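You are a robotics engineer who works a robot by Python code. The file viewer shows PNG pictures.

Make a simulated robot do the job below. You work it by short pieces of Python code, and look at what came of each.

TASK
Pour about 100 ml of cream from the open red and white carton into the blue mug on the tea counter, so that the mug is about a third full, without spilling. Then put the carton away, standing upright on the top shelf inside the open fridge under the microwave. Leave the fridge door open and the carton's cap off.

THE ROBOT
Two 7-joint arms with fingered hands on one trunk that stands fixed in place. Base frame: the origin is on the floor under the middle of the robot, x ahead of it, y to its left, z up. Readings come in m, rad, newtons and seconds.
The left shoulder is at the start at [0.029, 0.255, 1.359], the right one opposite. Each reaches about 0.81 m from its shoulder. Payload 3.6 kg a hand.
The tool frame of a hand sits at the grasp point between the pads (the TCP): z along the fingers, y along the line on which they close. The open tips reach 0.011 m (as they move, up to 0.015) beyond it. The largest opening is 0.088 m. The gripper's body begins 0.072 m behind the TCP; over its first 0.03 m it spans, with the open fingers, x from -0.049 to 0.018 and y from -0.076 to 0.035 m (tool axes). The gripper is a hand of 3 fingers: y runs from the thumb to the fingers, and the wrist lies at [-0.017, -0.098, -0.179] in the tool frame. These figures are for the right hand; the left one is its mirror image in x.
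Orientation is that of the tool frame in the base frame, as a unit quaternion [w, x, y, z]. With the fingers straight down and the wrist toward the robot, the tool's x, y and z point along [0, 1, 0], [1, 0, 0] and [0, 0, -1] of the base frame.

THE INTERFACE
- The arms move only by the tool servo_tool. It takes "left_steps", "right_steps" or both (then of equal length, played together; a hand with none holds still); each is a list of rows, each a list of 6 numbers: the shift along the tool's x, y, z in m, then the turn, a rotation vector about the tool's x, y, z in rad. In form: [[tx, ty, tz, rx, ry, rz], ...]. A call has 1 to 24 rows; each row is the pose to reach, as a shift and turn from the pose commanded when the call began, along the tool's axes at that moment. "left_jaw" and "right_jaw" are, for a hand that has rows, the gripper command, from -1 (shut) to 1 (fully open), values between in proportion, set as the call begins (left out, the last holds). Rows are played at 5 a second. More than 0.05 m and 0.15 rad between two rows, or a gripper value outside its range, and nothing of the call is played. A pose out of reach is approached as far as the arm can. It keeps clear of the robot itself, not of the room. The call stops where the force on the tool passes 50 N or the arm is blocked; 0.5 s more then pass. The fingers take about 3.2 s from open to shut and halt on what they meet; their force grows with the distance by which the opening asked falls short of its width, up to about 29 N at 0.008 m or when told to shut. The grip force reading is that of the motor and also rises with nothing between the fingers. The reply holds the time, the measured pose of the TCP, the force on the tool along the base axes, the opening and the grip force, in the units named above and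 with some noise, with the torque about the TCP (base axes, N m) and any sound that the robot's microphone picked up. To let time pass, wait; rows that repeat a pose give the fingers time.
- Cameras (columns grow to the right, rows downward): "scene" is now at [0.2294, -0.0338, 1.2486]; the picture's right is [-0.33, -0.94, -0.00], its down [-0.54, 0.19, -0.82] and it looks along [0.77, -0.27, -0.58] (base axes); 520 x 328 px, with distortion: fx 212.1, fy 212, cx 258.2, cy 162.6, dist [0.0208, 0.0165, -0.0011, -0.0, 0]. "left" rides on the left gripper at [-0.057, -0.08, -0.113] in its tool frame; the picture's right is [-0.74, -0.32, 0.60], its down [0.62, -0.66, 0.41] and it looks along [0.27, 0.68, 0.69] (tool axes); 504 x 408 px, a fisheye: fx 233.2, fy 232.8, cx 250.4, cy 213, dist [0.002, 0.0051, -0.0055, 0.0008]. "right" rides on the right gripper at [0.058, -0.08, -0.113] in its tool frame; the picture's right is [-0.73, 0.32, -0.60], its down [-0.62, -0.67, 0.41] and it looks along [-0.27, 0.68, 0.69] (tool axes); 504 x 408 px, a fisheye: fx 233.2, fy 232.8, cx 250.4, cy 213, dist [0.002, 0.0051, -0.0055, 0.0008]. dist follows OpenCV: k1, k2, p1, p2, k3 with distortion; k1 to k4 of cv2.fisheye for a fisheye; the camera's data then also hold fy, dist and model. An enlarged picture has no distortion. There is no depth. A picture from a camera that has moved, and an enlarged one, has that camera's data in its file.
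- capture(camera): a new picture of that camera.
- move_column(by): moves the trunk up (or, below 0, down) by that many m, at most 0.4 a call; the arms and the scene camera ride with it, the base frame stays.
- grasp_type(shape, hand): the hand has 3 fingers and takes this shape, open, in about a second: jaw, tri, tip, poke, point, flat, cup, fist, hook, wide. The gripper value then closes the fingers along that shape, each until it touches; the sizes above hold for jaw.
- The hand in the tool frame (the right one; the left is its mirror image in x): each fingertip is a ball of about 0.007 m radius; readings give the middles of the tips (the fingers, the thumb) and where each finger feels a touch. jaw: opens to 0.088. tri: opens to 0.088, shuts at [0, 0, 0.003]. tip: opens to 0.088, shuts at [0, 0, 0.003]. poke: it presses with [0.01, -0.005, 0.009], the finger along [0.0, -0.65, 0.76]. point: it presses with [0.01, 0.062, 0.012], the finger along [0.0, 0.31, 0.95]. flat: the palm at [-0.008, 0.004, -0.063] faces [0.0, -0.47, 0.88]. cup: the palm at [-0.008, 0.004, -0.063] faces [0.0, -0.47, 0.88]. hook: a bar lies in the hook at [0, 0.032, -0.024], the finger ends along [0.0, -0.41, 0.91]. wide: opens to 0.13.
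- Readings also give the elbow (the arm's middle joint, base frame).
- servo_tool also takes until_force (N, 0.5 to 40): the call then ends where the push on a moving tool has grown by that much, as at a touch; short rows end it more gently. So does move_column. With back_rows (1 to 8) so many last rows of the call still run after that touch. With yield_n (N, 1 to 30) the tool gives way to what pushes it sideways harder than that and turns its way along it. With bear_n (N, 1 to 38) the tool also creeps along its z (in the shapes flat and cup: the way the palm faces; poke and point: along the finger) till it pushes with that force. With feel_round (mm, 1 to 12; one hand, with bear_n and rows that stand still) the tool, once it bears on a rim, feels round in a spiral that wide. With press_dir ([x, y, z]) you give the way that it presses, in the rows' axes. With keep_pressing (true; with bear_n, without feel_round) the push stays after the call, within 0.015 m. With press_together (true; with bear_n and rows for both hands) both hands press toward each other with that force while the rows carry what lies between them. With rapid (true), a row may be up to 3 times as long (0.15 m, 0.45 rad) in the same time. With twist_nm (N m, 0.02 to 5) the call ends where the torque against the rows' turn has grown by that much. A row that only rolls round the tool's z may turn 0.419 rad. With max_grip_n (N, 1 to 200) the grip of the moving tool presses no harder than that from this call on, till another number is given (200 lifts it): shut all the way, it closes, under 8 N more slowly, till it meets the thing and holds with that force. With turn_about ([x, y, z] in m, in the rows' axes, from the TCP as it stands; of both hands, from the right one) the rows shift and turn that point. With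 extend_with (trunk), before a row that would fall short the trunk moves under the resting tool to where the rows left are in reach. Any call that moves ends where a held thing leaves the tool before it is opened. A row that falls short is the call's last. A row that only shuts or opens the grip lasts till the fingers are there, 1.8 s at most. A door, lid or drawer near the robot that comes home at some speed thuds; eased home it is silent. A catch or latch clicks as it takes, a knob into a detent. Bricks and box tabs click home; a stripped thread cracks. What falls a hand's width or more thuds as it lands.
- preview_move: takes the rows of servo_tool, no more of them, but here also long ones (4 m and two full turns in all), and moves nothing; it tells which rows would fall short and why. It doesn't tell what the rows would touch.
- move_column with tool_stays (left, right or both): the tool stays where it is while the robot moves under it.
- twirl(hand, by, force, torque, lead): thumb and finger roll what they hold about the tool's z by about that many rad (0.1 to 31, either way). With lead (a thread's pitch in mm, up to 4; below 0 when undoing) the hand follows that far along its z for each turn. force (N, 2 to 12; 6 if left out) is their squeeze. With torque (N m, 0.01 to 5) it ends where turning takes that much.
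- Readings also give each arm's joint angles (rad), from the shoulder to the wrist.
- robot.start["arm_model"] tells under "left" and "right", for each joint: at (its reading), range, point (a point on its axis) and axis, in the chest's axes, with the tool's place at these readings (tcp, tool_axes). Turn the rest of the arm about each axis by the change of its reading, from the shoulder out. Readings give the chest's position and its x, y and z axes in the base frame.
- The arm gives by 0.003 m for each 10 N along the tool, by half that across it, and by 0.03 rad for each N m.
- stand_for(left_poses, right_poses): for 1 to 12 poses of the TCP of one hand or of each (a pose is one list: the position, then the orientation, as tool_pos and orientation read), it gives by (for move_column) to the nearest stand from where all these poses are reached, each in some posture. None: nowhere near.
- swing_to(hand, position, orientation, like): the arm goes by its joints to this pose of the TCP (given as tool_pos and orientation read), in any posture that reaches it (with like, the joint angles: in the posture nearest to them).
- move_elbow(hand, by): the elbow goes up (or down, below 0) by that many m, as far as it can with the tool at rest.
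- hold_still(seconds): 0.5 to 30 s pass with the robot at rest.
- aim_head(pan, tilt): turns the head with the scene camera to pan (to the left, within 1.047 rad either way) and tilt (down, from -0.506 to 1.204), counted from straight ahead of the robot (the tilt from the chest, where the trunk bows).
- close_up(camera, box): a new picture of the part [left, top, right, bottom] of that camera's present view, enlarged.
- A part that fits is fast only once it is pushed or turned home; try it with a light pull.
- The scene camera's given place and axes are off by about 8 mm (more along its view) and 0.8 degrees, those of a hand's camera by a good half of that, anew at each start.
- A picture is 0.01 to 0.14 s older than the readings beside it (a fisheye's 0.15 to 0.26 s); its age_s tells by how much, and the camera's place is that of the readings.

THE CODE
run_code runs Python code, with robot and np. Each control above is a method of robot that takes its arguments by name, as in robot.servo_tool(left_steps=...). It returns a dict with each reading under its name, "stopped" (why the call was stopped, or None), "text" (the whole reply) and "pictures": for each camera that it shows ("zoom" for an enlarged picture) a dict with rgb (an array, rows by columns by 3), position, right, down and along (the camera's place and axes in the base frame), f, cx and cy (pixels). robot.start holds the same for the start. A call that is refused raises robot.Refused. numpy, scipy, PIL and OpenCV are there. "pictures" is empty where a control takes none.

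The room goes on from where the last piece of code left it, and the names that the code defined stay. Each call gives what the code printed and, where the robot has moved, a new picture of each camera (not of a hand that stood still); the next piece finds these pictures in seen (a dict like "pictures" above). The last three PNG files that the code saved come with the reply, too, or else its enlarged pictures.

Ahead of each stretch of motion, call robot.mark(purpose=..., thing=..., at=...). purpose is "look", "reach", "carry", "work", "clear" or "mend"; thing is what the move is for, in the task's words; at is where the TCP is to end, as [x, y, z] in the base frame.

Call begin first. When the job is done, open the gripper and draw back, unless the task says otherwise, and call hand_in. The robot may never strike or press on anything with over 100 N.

Request:
begin()

```text
The code runs in /workdir/runs/start0.
time_s: 0.0
left_tool_pos: [0.4092, -0.0642, 1.2738]
left_orientation: [-0.001, 0.707, 0.707, -0.001]
left_wrist_force: [-0.1, 0.1, -0.2]
left_wrist_torque: [0.01, 0.02, -0.01]
left_finger_gap: 0.0877
left_gripper_force: 0.1
left_shape: jaw
left_fingertips: [[-0.0099, 0.0506, 0.0035], [0.0098, 0.0508, 0.0038], [-0.0002, -0.0514, 0.0002]]
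left_joint angles: [1.677, 0.026, -1.339, 1.789, 1.042, -1.868, 1.614]
left_elbow: [0.3389, 0.232, 1.3915]
right_tool_pos: [0.319, -0.4461, 1.1991]
right_orientation: [-0.001, 0.707, 0.707, 0.0]
right_wrist_force: [-0.7, 0.8, 0.1]
right_wrist_torque: [0.02, 0.01, -0.03]
right_finger_gap: 0.0877
right_gripper_force: 0.1
right_shape: jaw
right_fingertips: [[0.0102, 0.0519, 0.0028], [-0.0105, 0.0507, 0.0029], [0.0, -0.0512, 0.0005]]
right_joint angles: [0.14, 2.478, -0.707, 2.367, 1.03, -0.089, 1.187]
right_elbow: [0.0246, -0.4615, 1.5954]
trunk travel left (down, up): [-0.5, 0.257]
chest position: [0.0119, -0.003, 1.3589]
chest axes: [[0.9997, -0.0002, -0.0256], [0.0002, 1.0, 0.0013], [0.0256, -0.0013, 0.9997]]
head pan, tilt: [-0.339, 0.611]
at 0 s; pictures: scene, right, left
```

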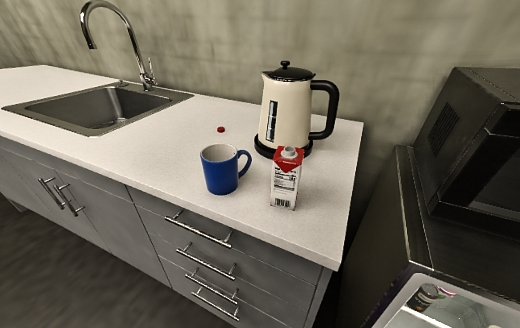

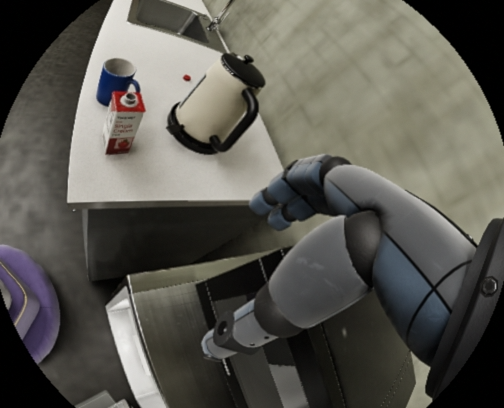

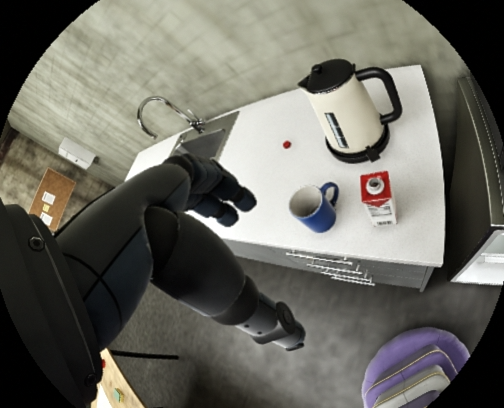

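```python
import json
from PIL import Image
print(robot.start.keys())
print(robot.start['arm_model'])
for k,p in robot.start['pictures'].items():
    print(k,{a:b for a,b in p.items() if a!='rgb'})
P0=robot.start['pictures']
def cu(cam,box,name=None):
    r=robot.close_up(camera=cam,box=box)
    p=r['pictures']['zoom']
    if name: Image.fromarray(p['rgb']).save(name+'.png')
    print(name,p['rgb'].shape,{a:b for a,b in p.items() if a!='rgb'})
    return p
zs=cu('scene',[190,130,320,215],'zs')
zr=cu('right',[70,45,200,165],'zr')
zl=cu('left',[280,155,410,245],'zl')
```

```text
dict_keys(['stopped', 'text', 'time_s', 'left_tool_pos', 'left_orientation', 'left_wrist_force', 'left_wrist_torque', 'left_finger_gap', 'left_gripper_force', 'left_shape', 'left_fingertips', 'left_joint angles', 'left_elbow', 'right_tool_pos', 'right_orientation', 'right_wrist_force', 'right_wrist_torque', 'right_finger_gap', 'right_gripper_force', 'right_shape', 'right_fingertips', 'right_joint angles', 'right_elbow', 'trunk travel left (down, up)', 'chest position', 'chest axes', 'head pan, tilt', 'pictures', 'arm_model'])
{'left': {'at': [1.67726, 0.02653, -1.33797, 1.78931, 1.04249, -1.86803, 1.6146], 'range': [[-1.15192, 2.96706], [-0.40143, 2.56563], [-2.56563, 2.56563], [0.03491, 2.51327], [-2.86234, 2.86234], [-2.00713, 2.00713], [-3.00197, 3.00197]], 'point': [[0.0171, 0.1883, 0.0005], [0.0171, 0.2564, 0.0004], [0.1101, 0.2589, 0.0106], [0.3272, 0.2363, 0.041], [0.3357, 0.1429, 0.0644], [0.2936, -0.0441, 0.1045], [0.3279, -0.0442, 0.0614]], 'axis': [[0.0, -1.0, 0.0013], [-0.1084, 0.0013, 0.9941], [-0.9938, -0.0266, -0.1083], [0.1115, -0.2318, -0.9663], [0.2148, 0.9551, -0.2043], [-0.7817, 0.0427, -0.6221], [-0.6227, 0.0009, 0.7825]], 'slides': [False, False, False, False, False, False, False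], 'tcp': [0.3961, -0.0611, -0.0718], 'tool_axes': [[-0.0003, 1.0, -0.0013], [0.9997, 0.0003, 0.0264], [0.0264, -0.0013, -0.9997]]}, 'right': {'at': [0.13998, 2.47802, -0.70633, 2.36632, 1.02974, -0.08901, 1.18752], 'range': [[-1.15192, 2.96706], [-0.40143, 2.56563], [-2.56563, 2.56563], [0.03491, 2.51327], [-2.86234, 2.86234], [-2.00713, 2.00713], [-3.00197, 3.00197]], 'point': [[0.0171, -0.1848, 0.001], [0.0171, -0.2529, 0.0011], [0.0066, -0.3104, 0.0742], [0.0059, -0.4596, 0.2363], [0.08, -0.4754, 0.1763], [0.2066, -0.4595, 0.0277], [0.2409, -0.4596, -0.0153]], 'axis': [[0.0, -1.0, 0.0013], [-0.9899, -0.0002, -0.1417], [-0.1116, -0.6149, 0.7806], [0.5762, 0.6, 0.555], [0.6464, 0.081, -0.7586], [0.7255, -0.3732, 0.5783], [0.6229, -0.0015, -0.7823]], 'slides': [False, False, False, False, False, False, False], 'tcp': [0.3092, -0.4431, -0.1486], 'tool_axes': [[0.0003, 1.0, -0.0017], [0.9996, -0.0003, 0.0266], [0.0266, -0.0017, -0.9996]]}}
scene {'position': array([ 0.2294, -0.0338,  1.2486]), 'right': array([-3.322e-01, -9.432e-01, -5.000e-04]), 'down': array([-0.5433,  0.1918, -0.8173]), 'along': array([ 0.771 , -0.2712, -0.5762]), 'f': 212.1, 'cx': 258.2, 'cy': 162.6, 'fy': 212.0, 'dist': array([ 0.0208,  0.0165, -0.0011, -0.    ,  0.    ]), 'model': 'radial', 'age_s': 0.042}
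right {'position': array([ 0.2405, -0.3883,  1.313 ]), 'right': array([ 0.3186, -0.7353,  0.5983]), 'down': array([-0.6665, -0.6224, -0.4101]), 'along': array([ 0.674 , -0.2682, -0.6883]), 'f': 233.2, 'cx': 250.4, 'cy': 213.0, 'fy': 232.8, 'dist': array([ 0.002 ,  0.0051, -0.0055,  0.0008]), 'model': 'fisheye', 'age_s': 0.208}
left {'position': array([ 0.3284, -0.1227,  1.3868]), 'right': array([-0.3199, -0.7339, -0.5993]), 'down': array([-0.6665,  0.6239, -0.4082]), 'along': array([ 0.6734,  0.2688, -0.6886]), 'f': 233.2, 'cx': 250.4, 'cy': 213.0, 'fy': 232.8, 'dist': array([ 0.002 ,  0.0051, -0.0055,  0.0008]), 'model': 'fisheye', 'age_s': 0.192}
zs (327, 520, 3) {'position': array([ 0.2294, -0.0338,  1.2486]), 'right': array([-3.322e-01, -9.432e-01, -5.000e-04]), 'down': array([-0.5433,  0.1918, -0.8173]), 'along': array([ 0.771 , -0.2712, -0.5762]), 'f': 817.3, 'cx': 272.1, 'cy': 125.3, 'age_s': 0.042}
zr (504, 504, 3) {'position': array([ 0.2405, -0.3883,  1.313 ]), 'right': array([ 0.3186, -0.7353,  0.5983]), 'down': array([-0.6665, -0.6224, -0.4101]), 'along': array([ 0.674 , -0.2682, -0.6883]), 'f': 471.5, 'cx': 608.9, 'cy': 586.1, 'age_s': 0.208}
zl (504, 504, 3) {'position': array([ 0.3284, -0.1227,  1.3868]), 'right': array([-0.3199, -0.7339, -0.5993]), 'down': array([-0.6665,  0.6239, -0.4082]), 'along': array([ 0.6734,  0.2688, -0.6886]), 'f': 711.7, 'cx': -91.2, 'cy': 301.5, 'age_s': 0.192}
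at 0 s; pictures: zs.png, zr.png, zl.png
```

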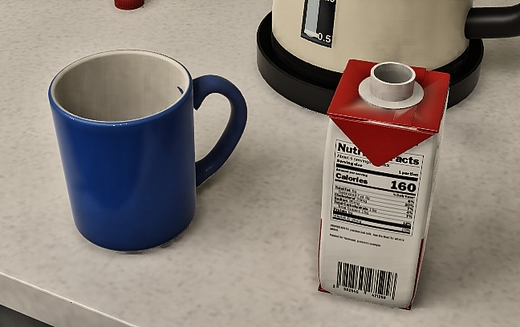

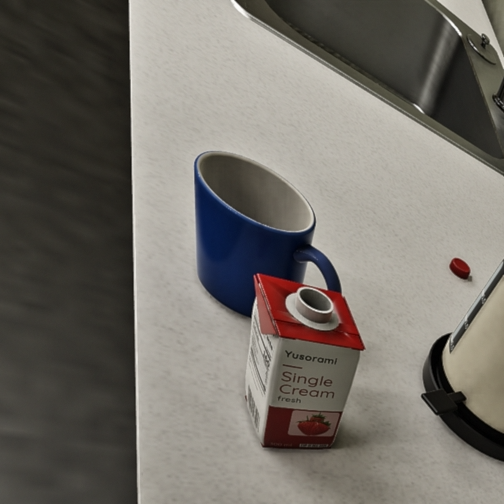

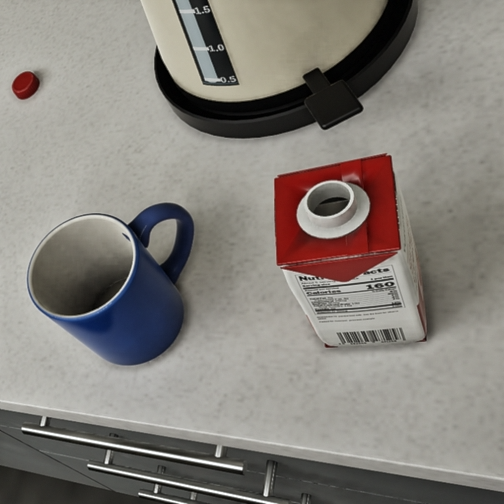

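```python
import cv2
from scipy.spatial.transform import Rotation as Rot
def ray(p,u,v):
    f=p['f'];fy=p.get('fy',f)
    K=np.array([[f,0,p['cx']],[0,fy,p['cy']],[0,0,1.]])
    pt=np.array([[[u,v]]],float)
    m=p.get('model')
    if m=='fisheye':
        x=(u-p['cx'])/f;y=(v-p['cy'])/fy; td=np.hypot(x,y); k=p['dist'];t=td
        for i in range(20): t=td/(1+k[0]*t**2+k[1]*t**4+k[2]*t**6+k[3]*t**8)
        d=np.array([x/td*np.sin(t),y/td*np.sin(t),np.cos(t)])
    elif m=='radial':
        x,y=cv2.undistortPoints(pt,K,np.array(p['dist'],float))[0,0]; d=np.array([x,y,1])
    else: d=np.array([(u-p['cx'])/f,(v-p['cy'])/fy,1])
    w=d[0]*np.array(p['right'])+d[1]*np.array(p['down'])+d[2]*np.array(p['along'])
    return np.array(p['position']),w/np.linalg.norm(w)
def proj(p,X):
    X=np.atleast_2d(X)-p['position']
    c=np.c_[X@p['right'],X@p['down'],X@p['along']]
    f=p['f'];fy=p.get('fy',f);m=p.get('model')
    if m=='fisheye':
        r=np.hypot(c[:,0],c[:,1]);t=np.arctan2(r,c[:,2]);k=p['dist']
        td=t*(1+k[0]*t**2+k[1]*t**4+k[2]*t**6+k[3]*t**8)
        x=c[:,0]/r*td;y=c[:,1]/r*td
    else:
        x=c[:,0]/c[:,2];y=c[:,1]/c[:,2]
        if m=='radial':
            k=p['dist'];r2=x*x+y*y;s=1+k[0]*r2+k[1]*r2*r2
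            x,y=x*s+2*k[2]*x*y+k[3]*(r2+2*x*x),y*s+k[2]*(r2+2*y*y)+2*k[3]*x*y
    return np.c_[x*f+p['cx'],y*fy+p['cy']]
def tri(*obs):
    A=np.zeros((3,3));b=np.zeros(3);rs=[]
    for p,u,v in obs:
        o,d=ray(p,u,v);M=np.eye(3)-np.outer(d,d);A+=M;b+=M@o;rs.append((o,M))
    X=np.linalg.solve(A,b)
    return X.round(4),[round(float(np.linalg.norm(M@(X-o))),4) for o,M in rs]
def onz(p,u,v,z):
    o,d=ray(p,u,v);return (o+d*(z-o[2])/d[2]).round(4)
print('spout',tri((zs,393,73),(zr,315,301),(zl,330,200)))
print('mugrim',tri((zs,120,87),(zr,255,193),(zl,82,267)))
print('cap',tri((P0['scene'],221,129),(zr,460,267),(zl,25,85)))
print('top near-left',tri((zs,328,114),(zr,255,274),(zl,277,264)))
print('top near-right',tri((zs,439,133),(zr,275,335),(zl,401,249)))
print('top far-right',tri((zs,450,73),(zr,364,349),(zl,391,154)))
print('top far-left',tri((zs,348,59),(zr,341,292),(zl,274,176)))
print('bot near-right',tri((zs,411,309),(zr,264,446),(zl,426,341)))
print('bot near-left',tri((zs,318,291),(zl,324,347)))
cs=cu('scene',[255,140,320,214],'cs')
cr=cu('right',[92,86,162,158],'cr')
cl=cu('left',[348,165,412,229],'cl')
```

```text
spout (array([ 0.5286, -0.2047,  1.0447]), [0.0049, 0.0027, 0.0062])
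mugrim (array([ 0.6172, -0.0865,  1.009 ]), [0.0063, 0.0036, 0.0087])
cap (array([ 0.9048, -0.1414,  0.9221]), [0.0077, 0.0035, 0.01])
top near-left (array([ 0.522 , -0.168 ,  1.0339]), [0.005, 0.0032, 0.0068])
top near-right (array([ 0.4908, -0.2096,  1.0341]), [0.0049, 0.0031, 0.0067])
top far-right (array([ 0.5354, -0.2412,  1.0337]), [0.0051, 0.0029, 0.0062])
top far-left (array([ 0.5658, -0.1984,  1.0342]), [0.0059, 0.0034, 0.0072])
bot near-right (array([ 0.4937, -0.2106,  0.9136]), [0.0051, 0.0028, 0.0069])
bot near-left (array([ 0.5385, -0.1753,  0.8887]), [0.0039, 0.0039])
cs (327, 520, 3) {'position': array([ 0.2294, -0.0338,  1.2486]), 'right': array([-3.322e-01, -9.432e-01, -5.000e-04]), 'down': array([-0.5433,  0.1918, -0.8173]), 'along': array([ 0.771 , -0.2712, -0.5762]), 'f': 938.0, 'cx': 130.5, 'cy': 99.8, 'age_s': 0.042}
cr (504, 504, 3) {'position': array([ 0.2405, -0.3883,  1.313 ]), 'right': array([ 0.3186, -0.7353,  0.5983]), 'down': array([-0.6665, -0.6224, -0.4101]), 'along': array([ 0.674 , -0.2682, -0.6883]), 'f': 976.7, 'cx': 900.9, 'cy': 737.3, 'age_s': 0.208}
cl (504, 504, 3) {'position': array([ 0.3284, -0.1227,  1.3868]), 'right': array([-0.3199, -0.7339, -0.5993]), 'down': array([-0.6665,  0.6239, -0.4082]), 'along': array([ 0.6734,  0.2688, -0.6886]), 'f': 1265.7, 'cx': -564.3, 'cy': 358.9, 'age_s': 0.192}
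at 0 s; pictures: cs.png, cr.png, cl.png
```

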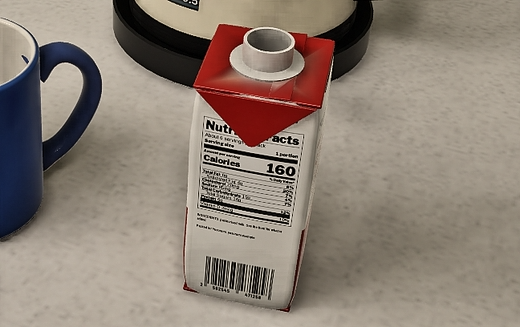

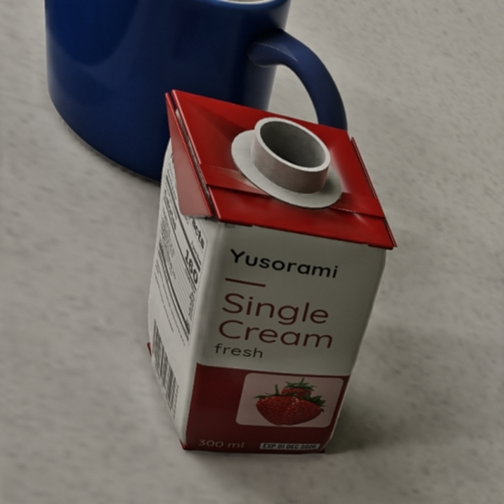

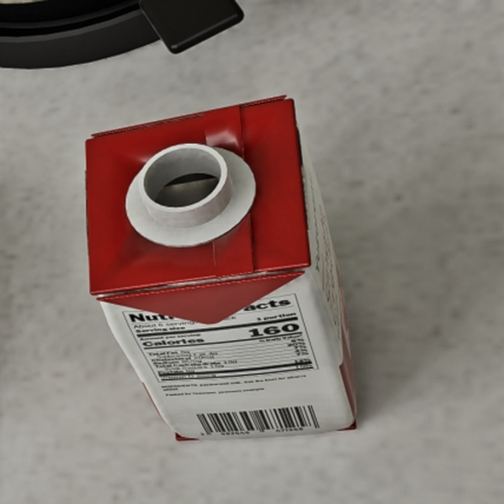

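```python
ms=cu('scene',[195,138,255,198],'ms')
mr=cu('right',[90,52,146,110],'mr')
ml=cu('left',[284,177,344,237],'ml')
S0=robot.capture(camera='scene')['pictures']['scene']
robot.mark(purpose='look',thing='open fridge',at=[0.319,-0.446,1.199])
r=robot.aim_head(pan=-1.047,tilt=0.95)
print(r['text'])
S1=robot.capture(camera='scene')['pictures']['scene']
Image.fromarray(S1['rgb']).resize((1560,984),Image.LANCZOS).save('S1.png')
print({a:b for a,b in S1.items() if a!='rgb'})
```

```text
ms (327, 520, 3) {'position': array([ 0.2294, -0.0338,  1.2486]), 'right': array([-3.322e-01, -9.432e-01, -5.000e-04]), 'down': array([-0.5433,  0.1918, -0.8173]), 'along': array([ 0.771 , -0.2712, -0.5762]), 'f': 1156.5, 'cx': 440.7, 'cy': 134.0, 'age_s': 0.042}
mr (504, 504, 3) {'position': array([ 0.2405, -0.3883,  1.313 ]), 'right': array([ 0.3186, -0.7353,  0.5983]), 'down': array([-0.6665, -0.6224, -0.4101]), 'along': array([ 0.674 , -0.2682, -0.6883]), 'f': 950.0, 'cx': 989.5, 'cy': 989.3, 'age_s': 0.208}
ml (504, 504, 3) {'position': array([ 0.3284, -0.1227,  1.3868]), 'right': array([-0.3199, -0.7339, -0.5993]), 'down': array([-0.6665,  0.6239, -0.4082]), 'along': array([ 0.6734,  0.2688, -0.6886]), 'f': 1783.6, 'cx': -259.1, 'cy': 301.1, 'age_s': 0.192}
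time_s: 1.5
left_tool_pos: [0.409, -0.0639, 1.2736]
left_orientation: [-0.001, 0.707, 0.707, -0.001]
left_wrist_force: [0.3, 0.5, 0.4]
left_wrist_torque: [-0.03, 0.0, 0.05]
left_finger_gap: 0.0877
left_gripper_force: 0.1
left_shape: jaw
left_fingertips: [[-0.0099, 0.0506, 0.0035], [0.0098, 0.0508, 0.0038], [-0.0002, -0.0514, 0.0002]]
left_joint angles: [1.677, 0.026, -1.339, 1.789, 1.044, -1.869, 1.614]
left_elbow: [0.3418, 0.2361, 1.3913]
right_tool_pos: [0.3193, -0.4463, 1.1992]
right_orientation: [-0.001, 0.707, 0.707, 0.0]
right_wrist_force: [0.0, -0.1, 0.0]
right_wrist_torque: [0.0, 0.01, -0.02]
right_finger_gap: 0.0877
right_gripper_force: 0.0
right_shape: jaw
right_fingertips: [[0.0102, 0.0519, 0.0028], [-0.0105, 0.0507, 0.0029], [0.0, -0.0512, 0.0005]]
right_joint angles: [0.134, 2.482, -0.705, 2.363, 1.031, -0.084, 1.189]
right_elbow: [0.0253, -0.4632, 1.5971]
trunk travel left (down, up): [-0.5, 0.257]
chest position: [0.0119, -0.003, 1.3589]
chest axes: [[0.9997, 0.0, -0.0255], [0.0, 1.0, 0.0013], [0.0255, -0.0013, 0.9997]]
head pan, tilt: [-1.045, 0.949]
{'position': array([ 0.1777, -0.0699,  1.2188]), 'right': array([-0.8652, -0.5014,  0.0012]), 'down': array([-0.4087,  0.7039, -0.581 ]), 'along': array([ 0.2905, -0.5031, -0.8139]), 'f': 212.1, 'cx': 258.2, 'cy': 162.6, 'fy': 212.0, 'dist': array([ 0.0208,  0.0165, -0.0011, -0.    ,  0.    ]), 'model': 'radial', 'age_s': 0.046}
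at 1 s; pictures: scene, mr.png, ml.png, S1.png
```

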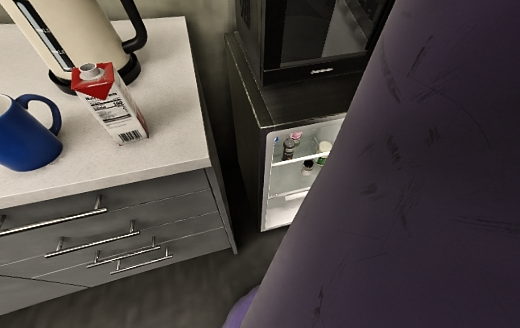

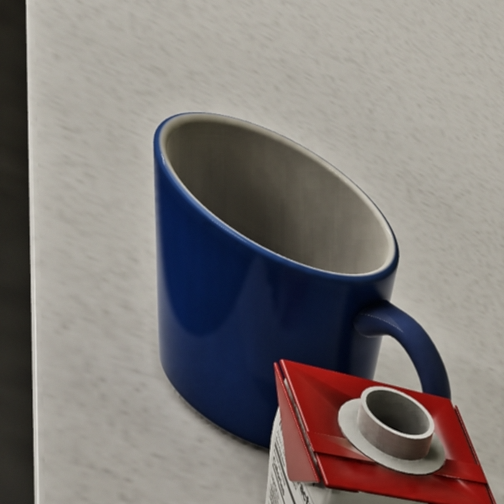

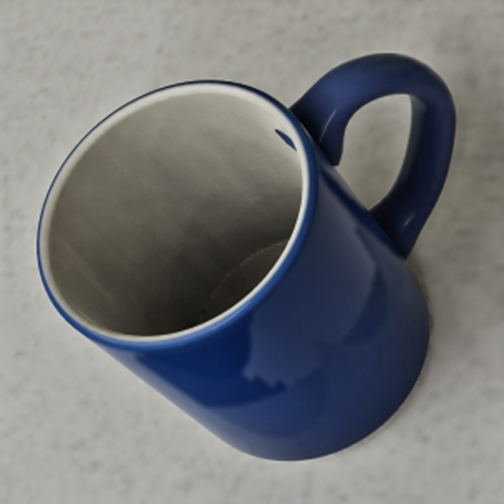

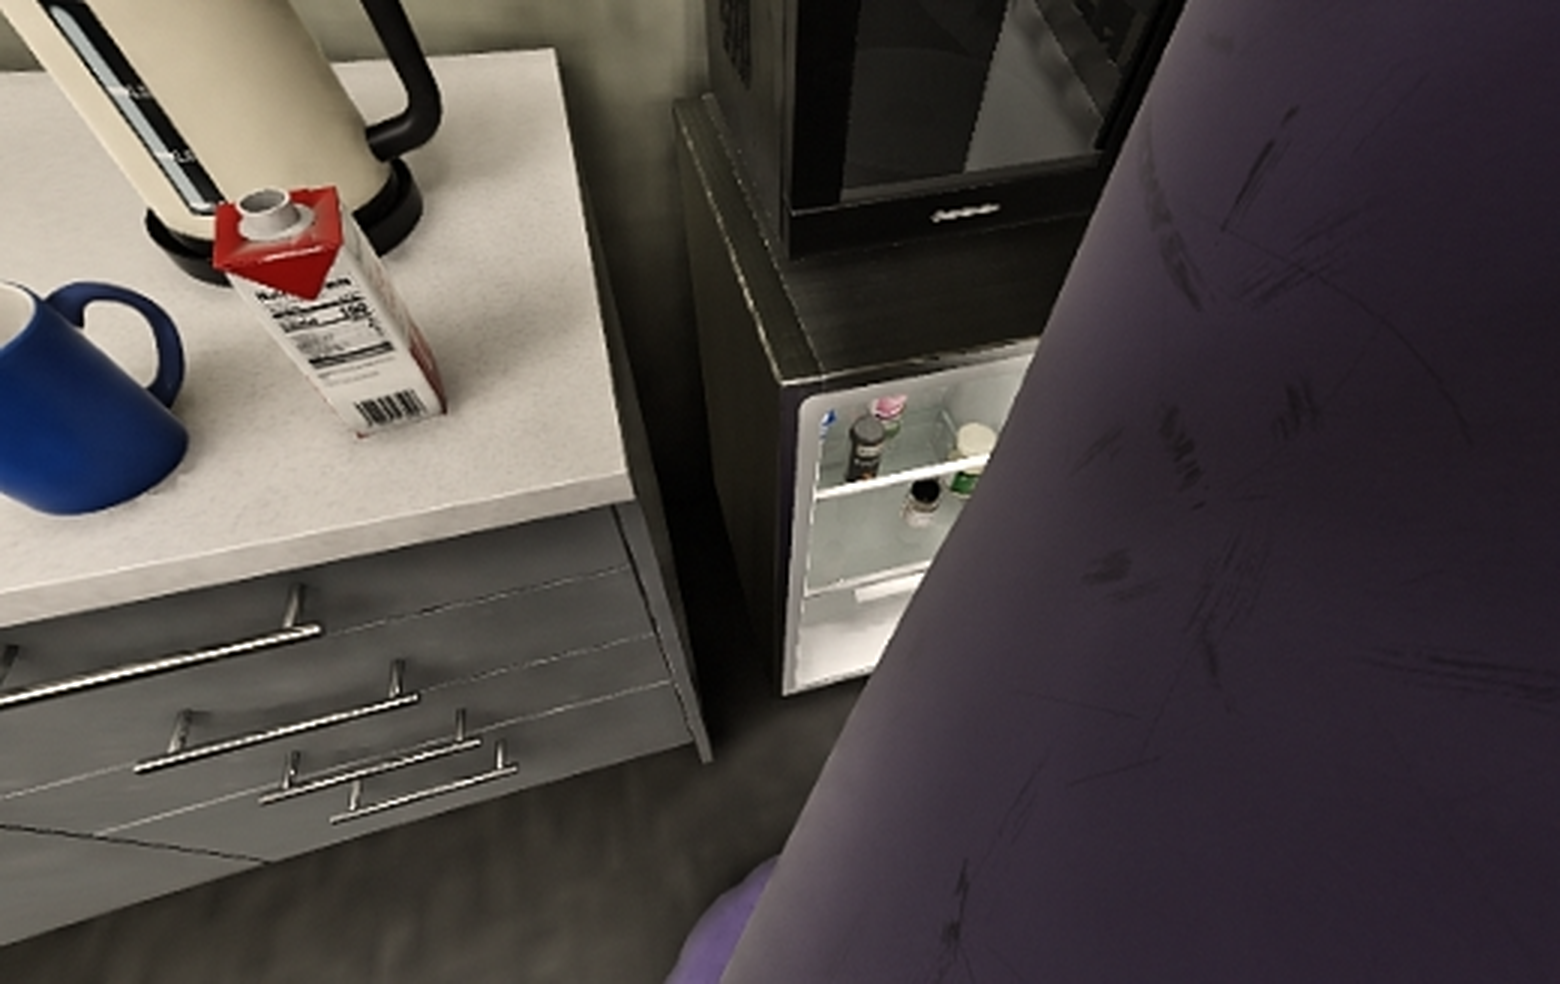

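```python
f1=cu('scene',[245,105,355,180],'f1')
fr=cu('right',[60,265,205,408],'fr')
Image.fromarray(S0['rgb'][228:328,340:520]).resize((1440,800),Image.LANCZOS).save('S0f.png')
print('fridge top front-left',tri((S0,410,262),(S1,260.3,127.3),(P0['right'],127,276)))
print('counter corner',tri((S0,341,263),(S1,209,157),(P0['right'],67,203),(P0['left'],443,264)))
print('counter back corner',tri((S0,363,122),(S1,184.5,15.7),(P0['left'],421,65)))
print('fridge back corner',tri((S0,396,146),(S1,224.5,33)))
print('bottom left',onz(S1,261,231.5,0.03))
```

```text
f1 (327, 520, 3) {'position': array([ 0.1777, -0.0699,  1.2188]), 'right': array([-0.8652, -0.5014,  0.0012]), 'down': array([-0.4087,  0.7039, -0.581 ]), 'along': array([ 0.2905, -0.5031, -0.8139]), 'f': 926.9, 'cx': 78.3, 'cy': 251.1, 'age_s': 0.046}
fr (504, 504, 3) {'position': array([ 0.241 , -0.3887,  1.3132]), 'right': array([ 0.3192, -0.7359,  0.5972]), 'down': array([-0.6669, -0.6221, -0.41  ]), 'along': array([ 0.6733, -0.2675, -0.6893]), 'f': 259.3, 'cx': 555.8, 'cy': -52.1, 'age_s': 0.211}
fridge top front-left (array([ 0.3543, -0.3941,  0.8448]), [0.0028, 0.0053, 0.0031])
counter corner (array([ 0.368 , -0.2303,  0.9102]), [0.0038, 0.0052, 0.0031, 0.0087])
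counter back corner (array([ 0.8121, -0.6737,  0.907 ]), [0.0084, 0.0062, 0.013])
fridge back corner (array([ 0.6479, -0.6599,  0.8925]), [0.004, 0.004])
bottom left [ 0.3514 -0.4034  0.03  ]
at 1 s; pictures: f1.png, fr.png, S0f.png
```

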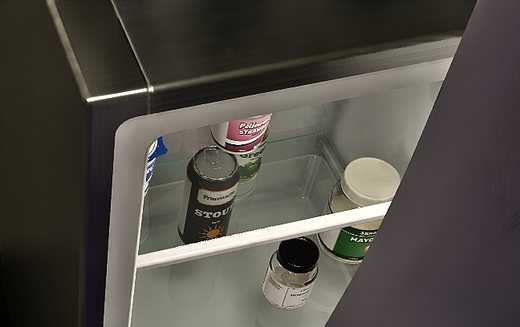

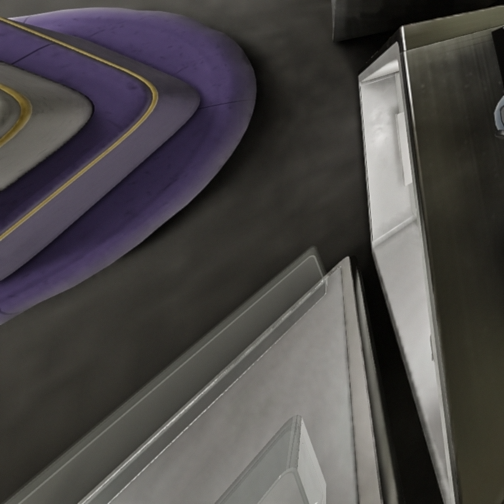

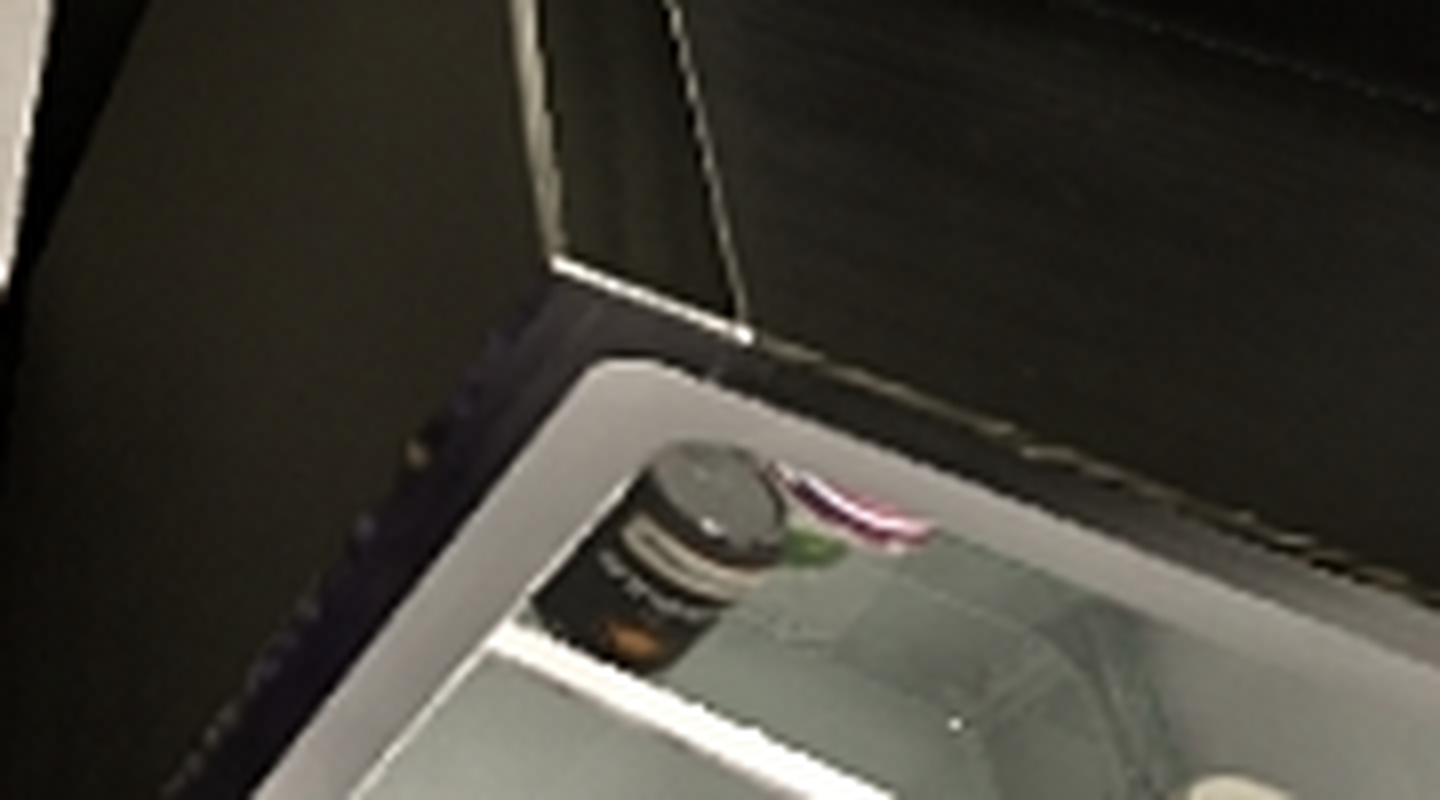

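```python
F0=np.array([0.354,-0.394,0.845])
a=onz(f1,87,100,0.845);b=onz(f1,460,37,0.845);print(a,b,np.degrees(np.arctan2(*(b-a)[[1,0]])))
a=onz(S0,340+555/8-.5,228+262/8-.5,0.845);b=onz(S0,340+1430/8-.5,228+603/8-.5,0.845);print(a,b,np.degrees(np.arctan2(*(b-a)[[1,0]])))
a=onz(fr,402,26,0.845);b=onz(fr,448,500,0.845);print(a,b,np.degrees(np.arctan2(*(b-a)[[1,0]])))
nF=np.array([1,-1,0])/2**.5;tF=np.array([-1,-1,0])/2**.5
def fc(X): X=np.array(X);return np.array([(X-F0)@tF,(X-F0)@nF,X[2]]).round(3)
def onfront(p,u,v,dep=0):
    o,d=ray(p,u,v);s=((F0-o)@nF+dep)/(d@nF);return fc(o+s*d)
for dep in (0,0.02,0.04,0.06,0.08):
    print(dep,'shelf',onfront(f1,138,256,dep),onfront(f1,390,203,dep),onfront(S0,340+505/8-.5,228+620/8-.5,dep),onfront(S0,340+890/8-.5,228+793/8-.5,dep))
print('opening top',onfront(f1,160,137),onfront(f1,440,80),'left',onfront(f1,145,160),onfront(f1,131,320))
print('fr bottom',fc(onz(fr,360,75,0.03)),fc(onz(fr,372,255,0.03)))
print('door bottom',fc(onz(fr,348,257,0.05)),fc(onz(fr,85,500,0.05)),onz(fr,348,257,0.05),onz(fr,85,500,0.05))
print('can top',fc(tri((f1,215,161),(S0,340+715/8-.5,228+490/8-.5))[0]))
print('shelf left',fc(tri((f1,138,256),(S0,340+505/8-.5,228+620/8-.5))[0]))
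R1=robot.capture(camera='right')['pictures']['right']
Image.fromarray(R1['rgb']).resize((1512,1224),Image.LANCZOS).save('R1.png')
L1=robot.capture(camera='left')['pictures']['left']
Image.fromarray(L1['rgb']).resize((1512,1224),Image.LANCZOS).save('L1.png')
```

```text
[ 0.3591 -0.3935  0.845 ] [ 0.1934 -0.5499  0.845 ] -136.65384275974057
[ 0.355  -0.3926  0.845 ] [ 0.2517 -0.4918  0.845 ] -136.15990421755473
[ 0.3546 -0.3961  0.845 ] [ 0.0136 -0.7213  0.845 ] -136.35860648709308
0 shelf [ 0.034 -0.     0.684] [ 0.229 -0.     0.681] [0.037 0.    0.691] [0.12  0.    0.693]
0.02 shelf [0.042 0.02  0.654] [0.248 0.02  0.651] [0.049 0.02  0.659] [0.137 0.02  0.66 ]
0.04 shelf [0.05  0.04  0.623] [0.267 0.04  0.62 ] [0.061 0.04  0.626] [0.153 0.04  0.628]
0.06 shelf [0.057 0.06  0.593] [0.286 0.06  0.59 ] [0.073 0.06  0.594] [0.17  0.06  0.595]
0.08 shelf [0.065 0.08  0.563] [0.305 0.08  0.56 ] [0.085 0.08  0.561] [0.187 0.08  0.563]
opening top [ 0.041 -0.     0.805] [ 0.226 -0.     0.806] left [ 0.033 -0.     0.787] [ 0.033 -0.     0.597]
fr bottom [ 0.016 -0.001  0.03 ] [ 0.545 -0.004  0.03 ]
door bottom [ 0.506 -0.061  0.05 ] [ 0.61  -0.445  0.05 ] [-0.0468 -0.7084  0.05  ] [-0.392  -0.5109  0.05  ]
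can top [0.203 0.236 0.469]
shelf left [ 0.027 -0.017  0.714]
at 1 s; pictures: R1.png, L1.png
```

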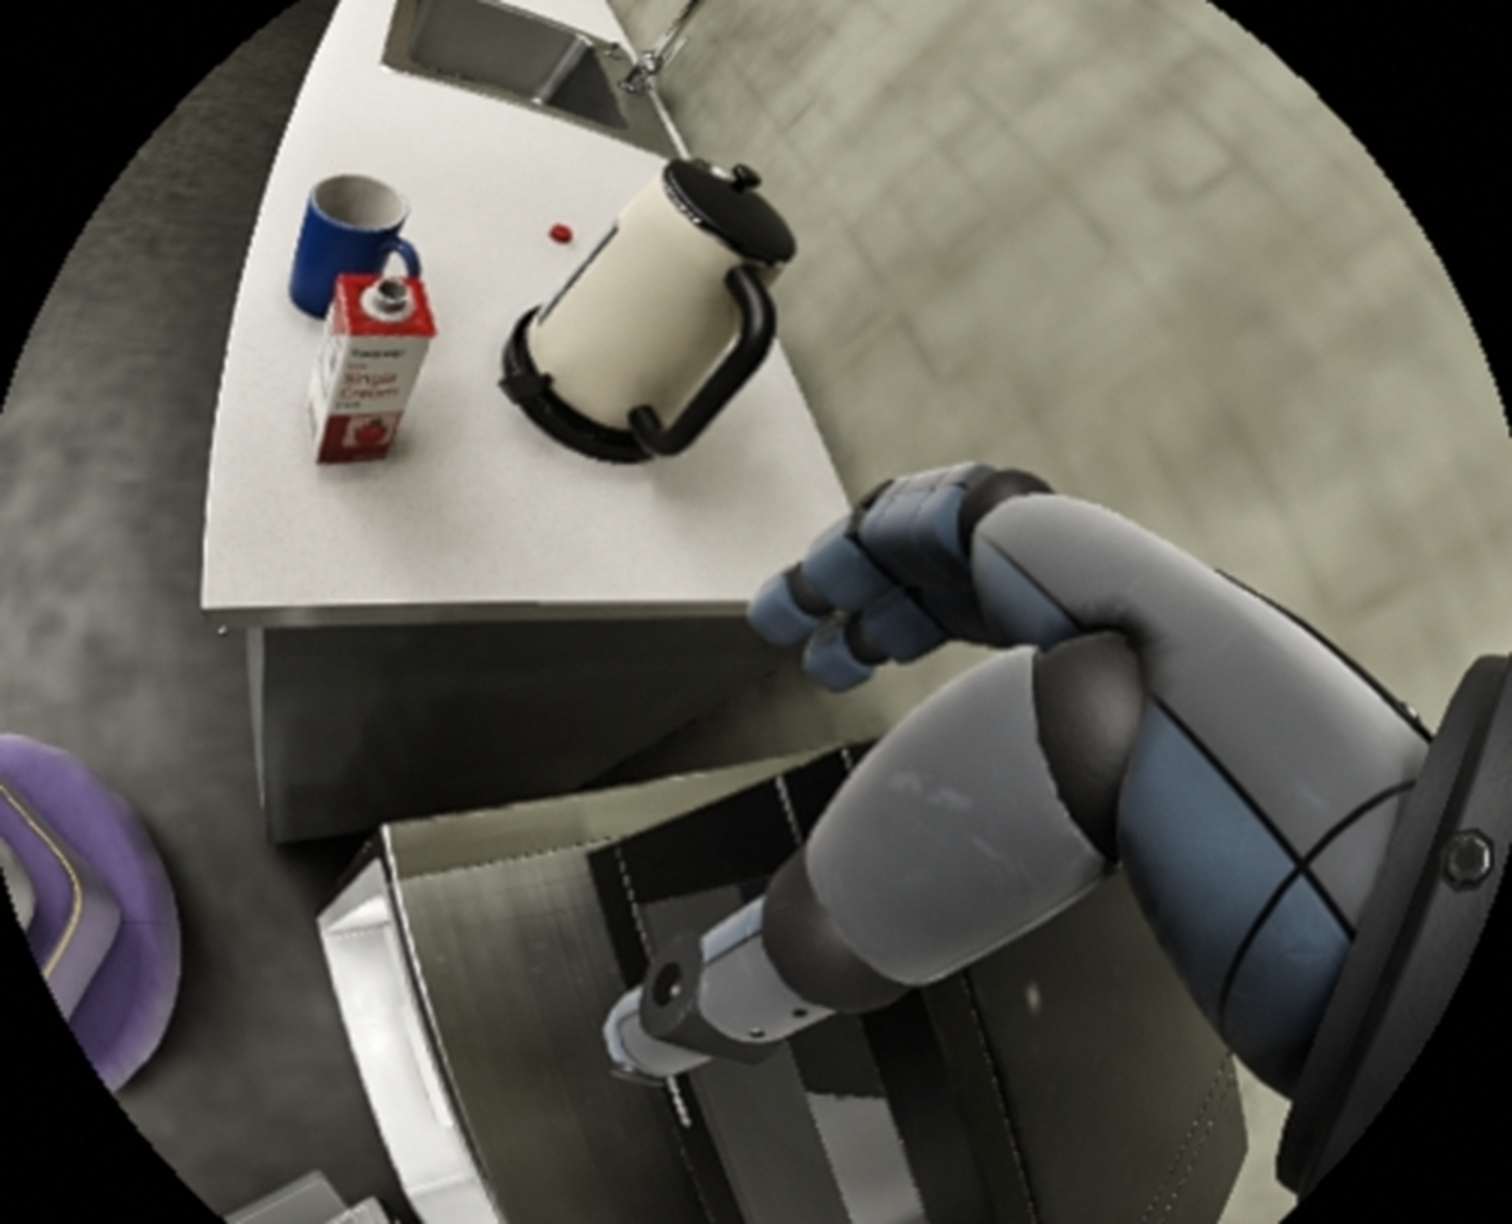

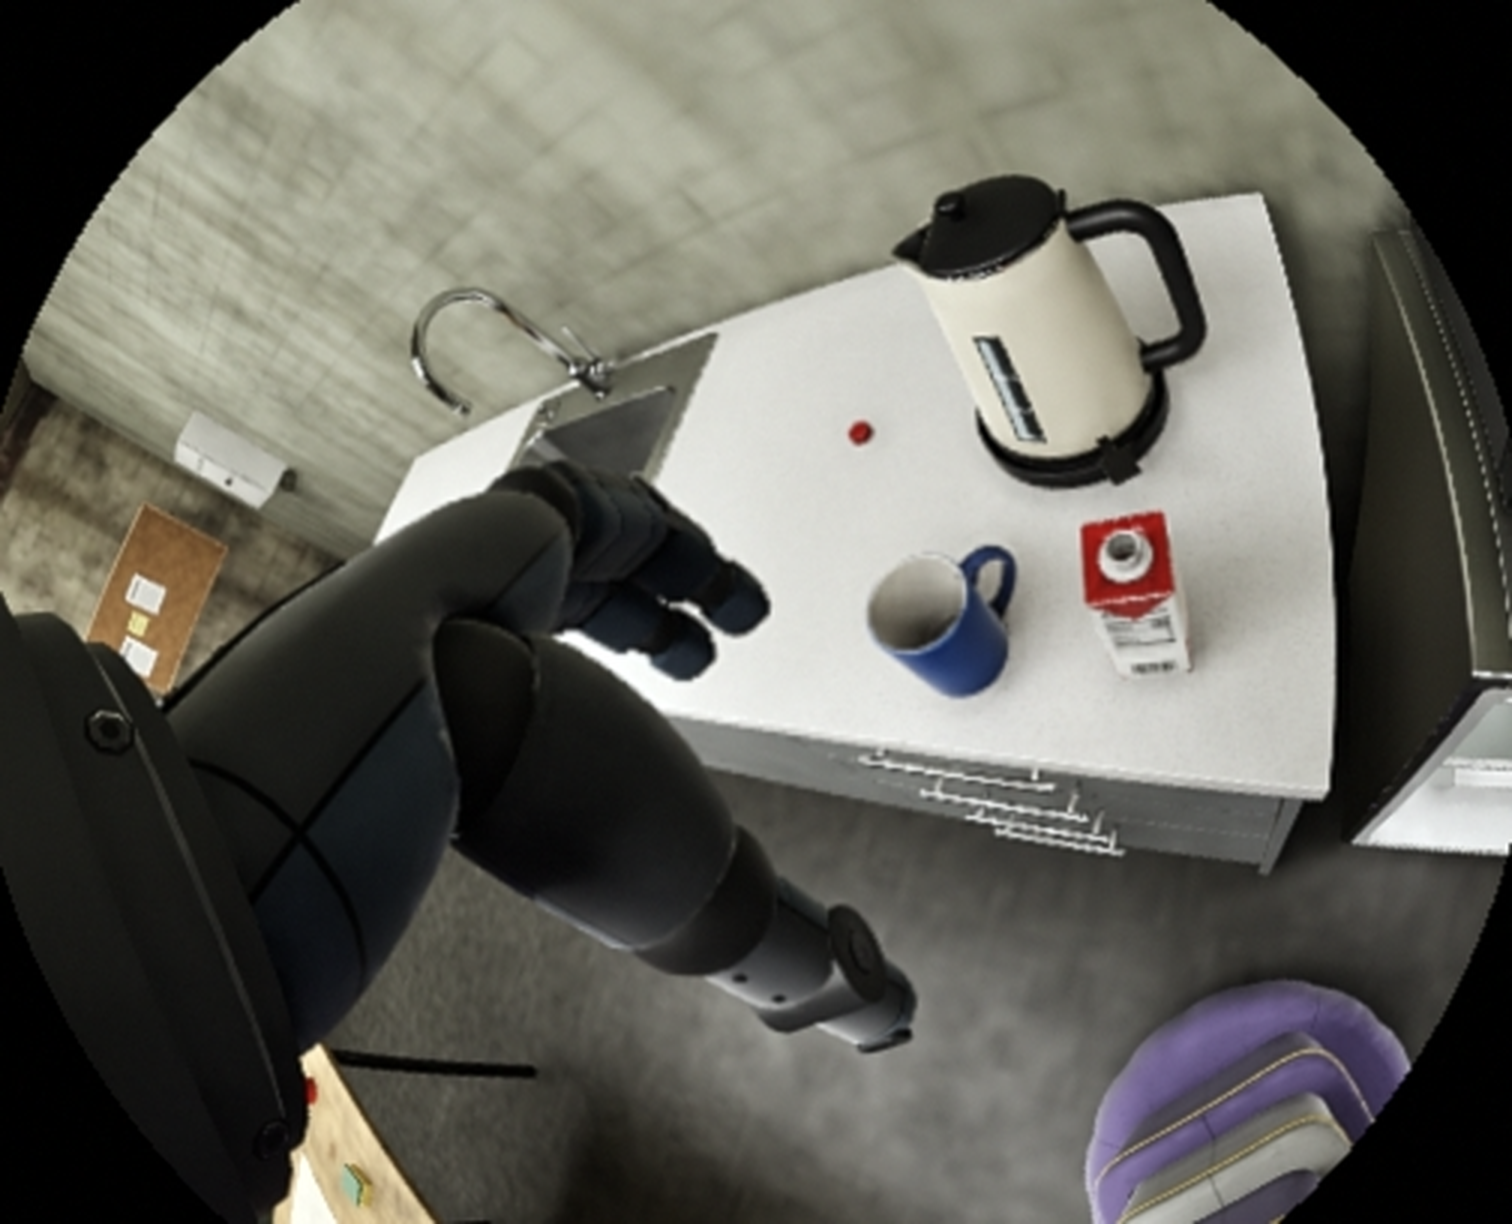

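```python
from scipy.optimize import least_squares
c1=cu('scene',[62,55,160,150],'c1')
def show(p,pts,name,s=2):
    im=cv2.resize(np.ascontiguousarray(p['rgb']),None,fx=s,fy=s,interpolation=cv2.INTER_CUBIC)
    for u,v in pts:
        if abs(u)<5000 and abs(v)<5000: cv2.circle(im,(int(round((u+.5)*s-.5)),int(round((v+.5)*s-.5))),1,(0,255,0),-1)
    Image.fromarray(im).save(name+'.png')
show(c1,[],'c1');show(ms,[],'ms');show(cs,[],'cs')
```

```text
c1 (327, 520, 3) {'position': array([ 0.1777, -0.0699,  1.2188]), 'right': array([-0.8652, -0.5014,  0.0012]), 'down': array([-0.4087,  0.7039, -0.581 ]), 'along': array([ 0.2905, -0.5031, -0.8139]), 'f': 739.0, 'cx': 761.2, 'cy': 369.4, 'age_s': 0.046}
at 1 s; pictures: c1.png, ms.png, cs.png
```

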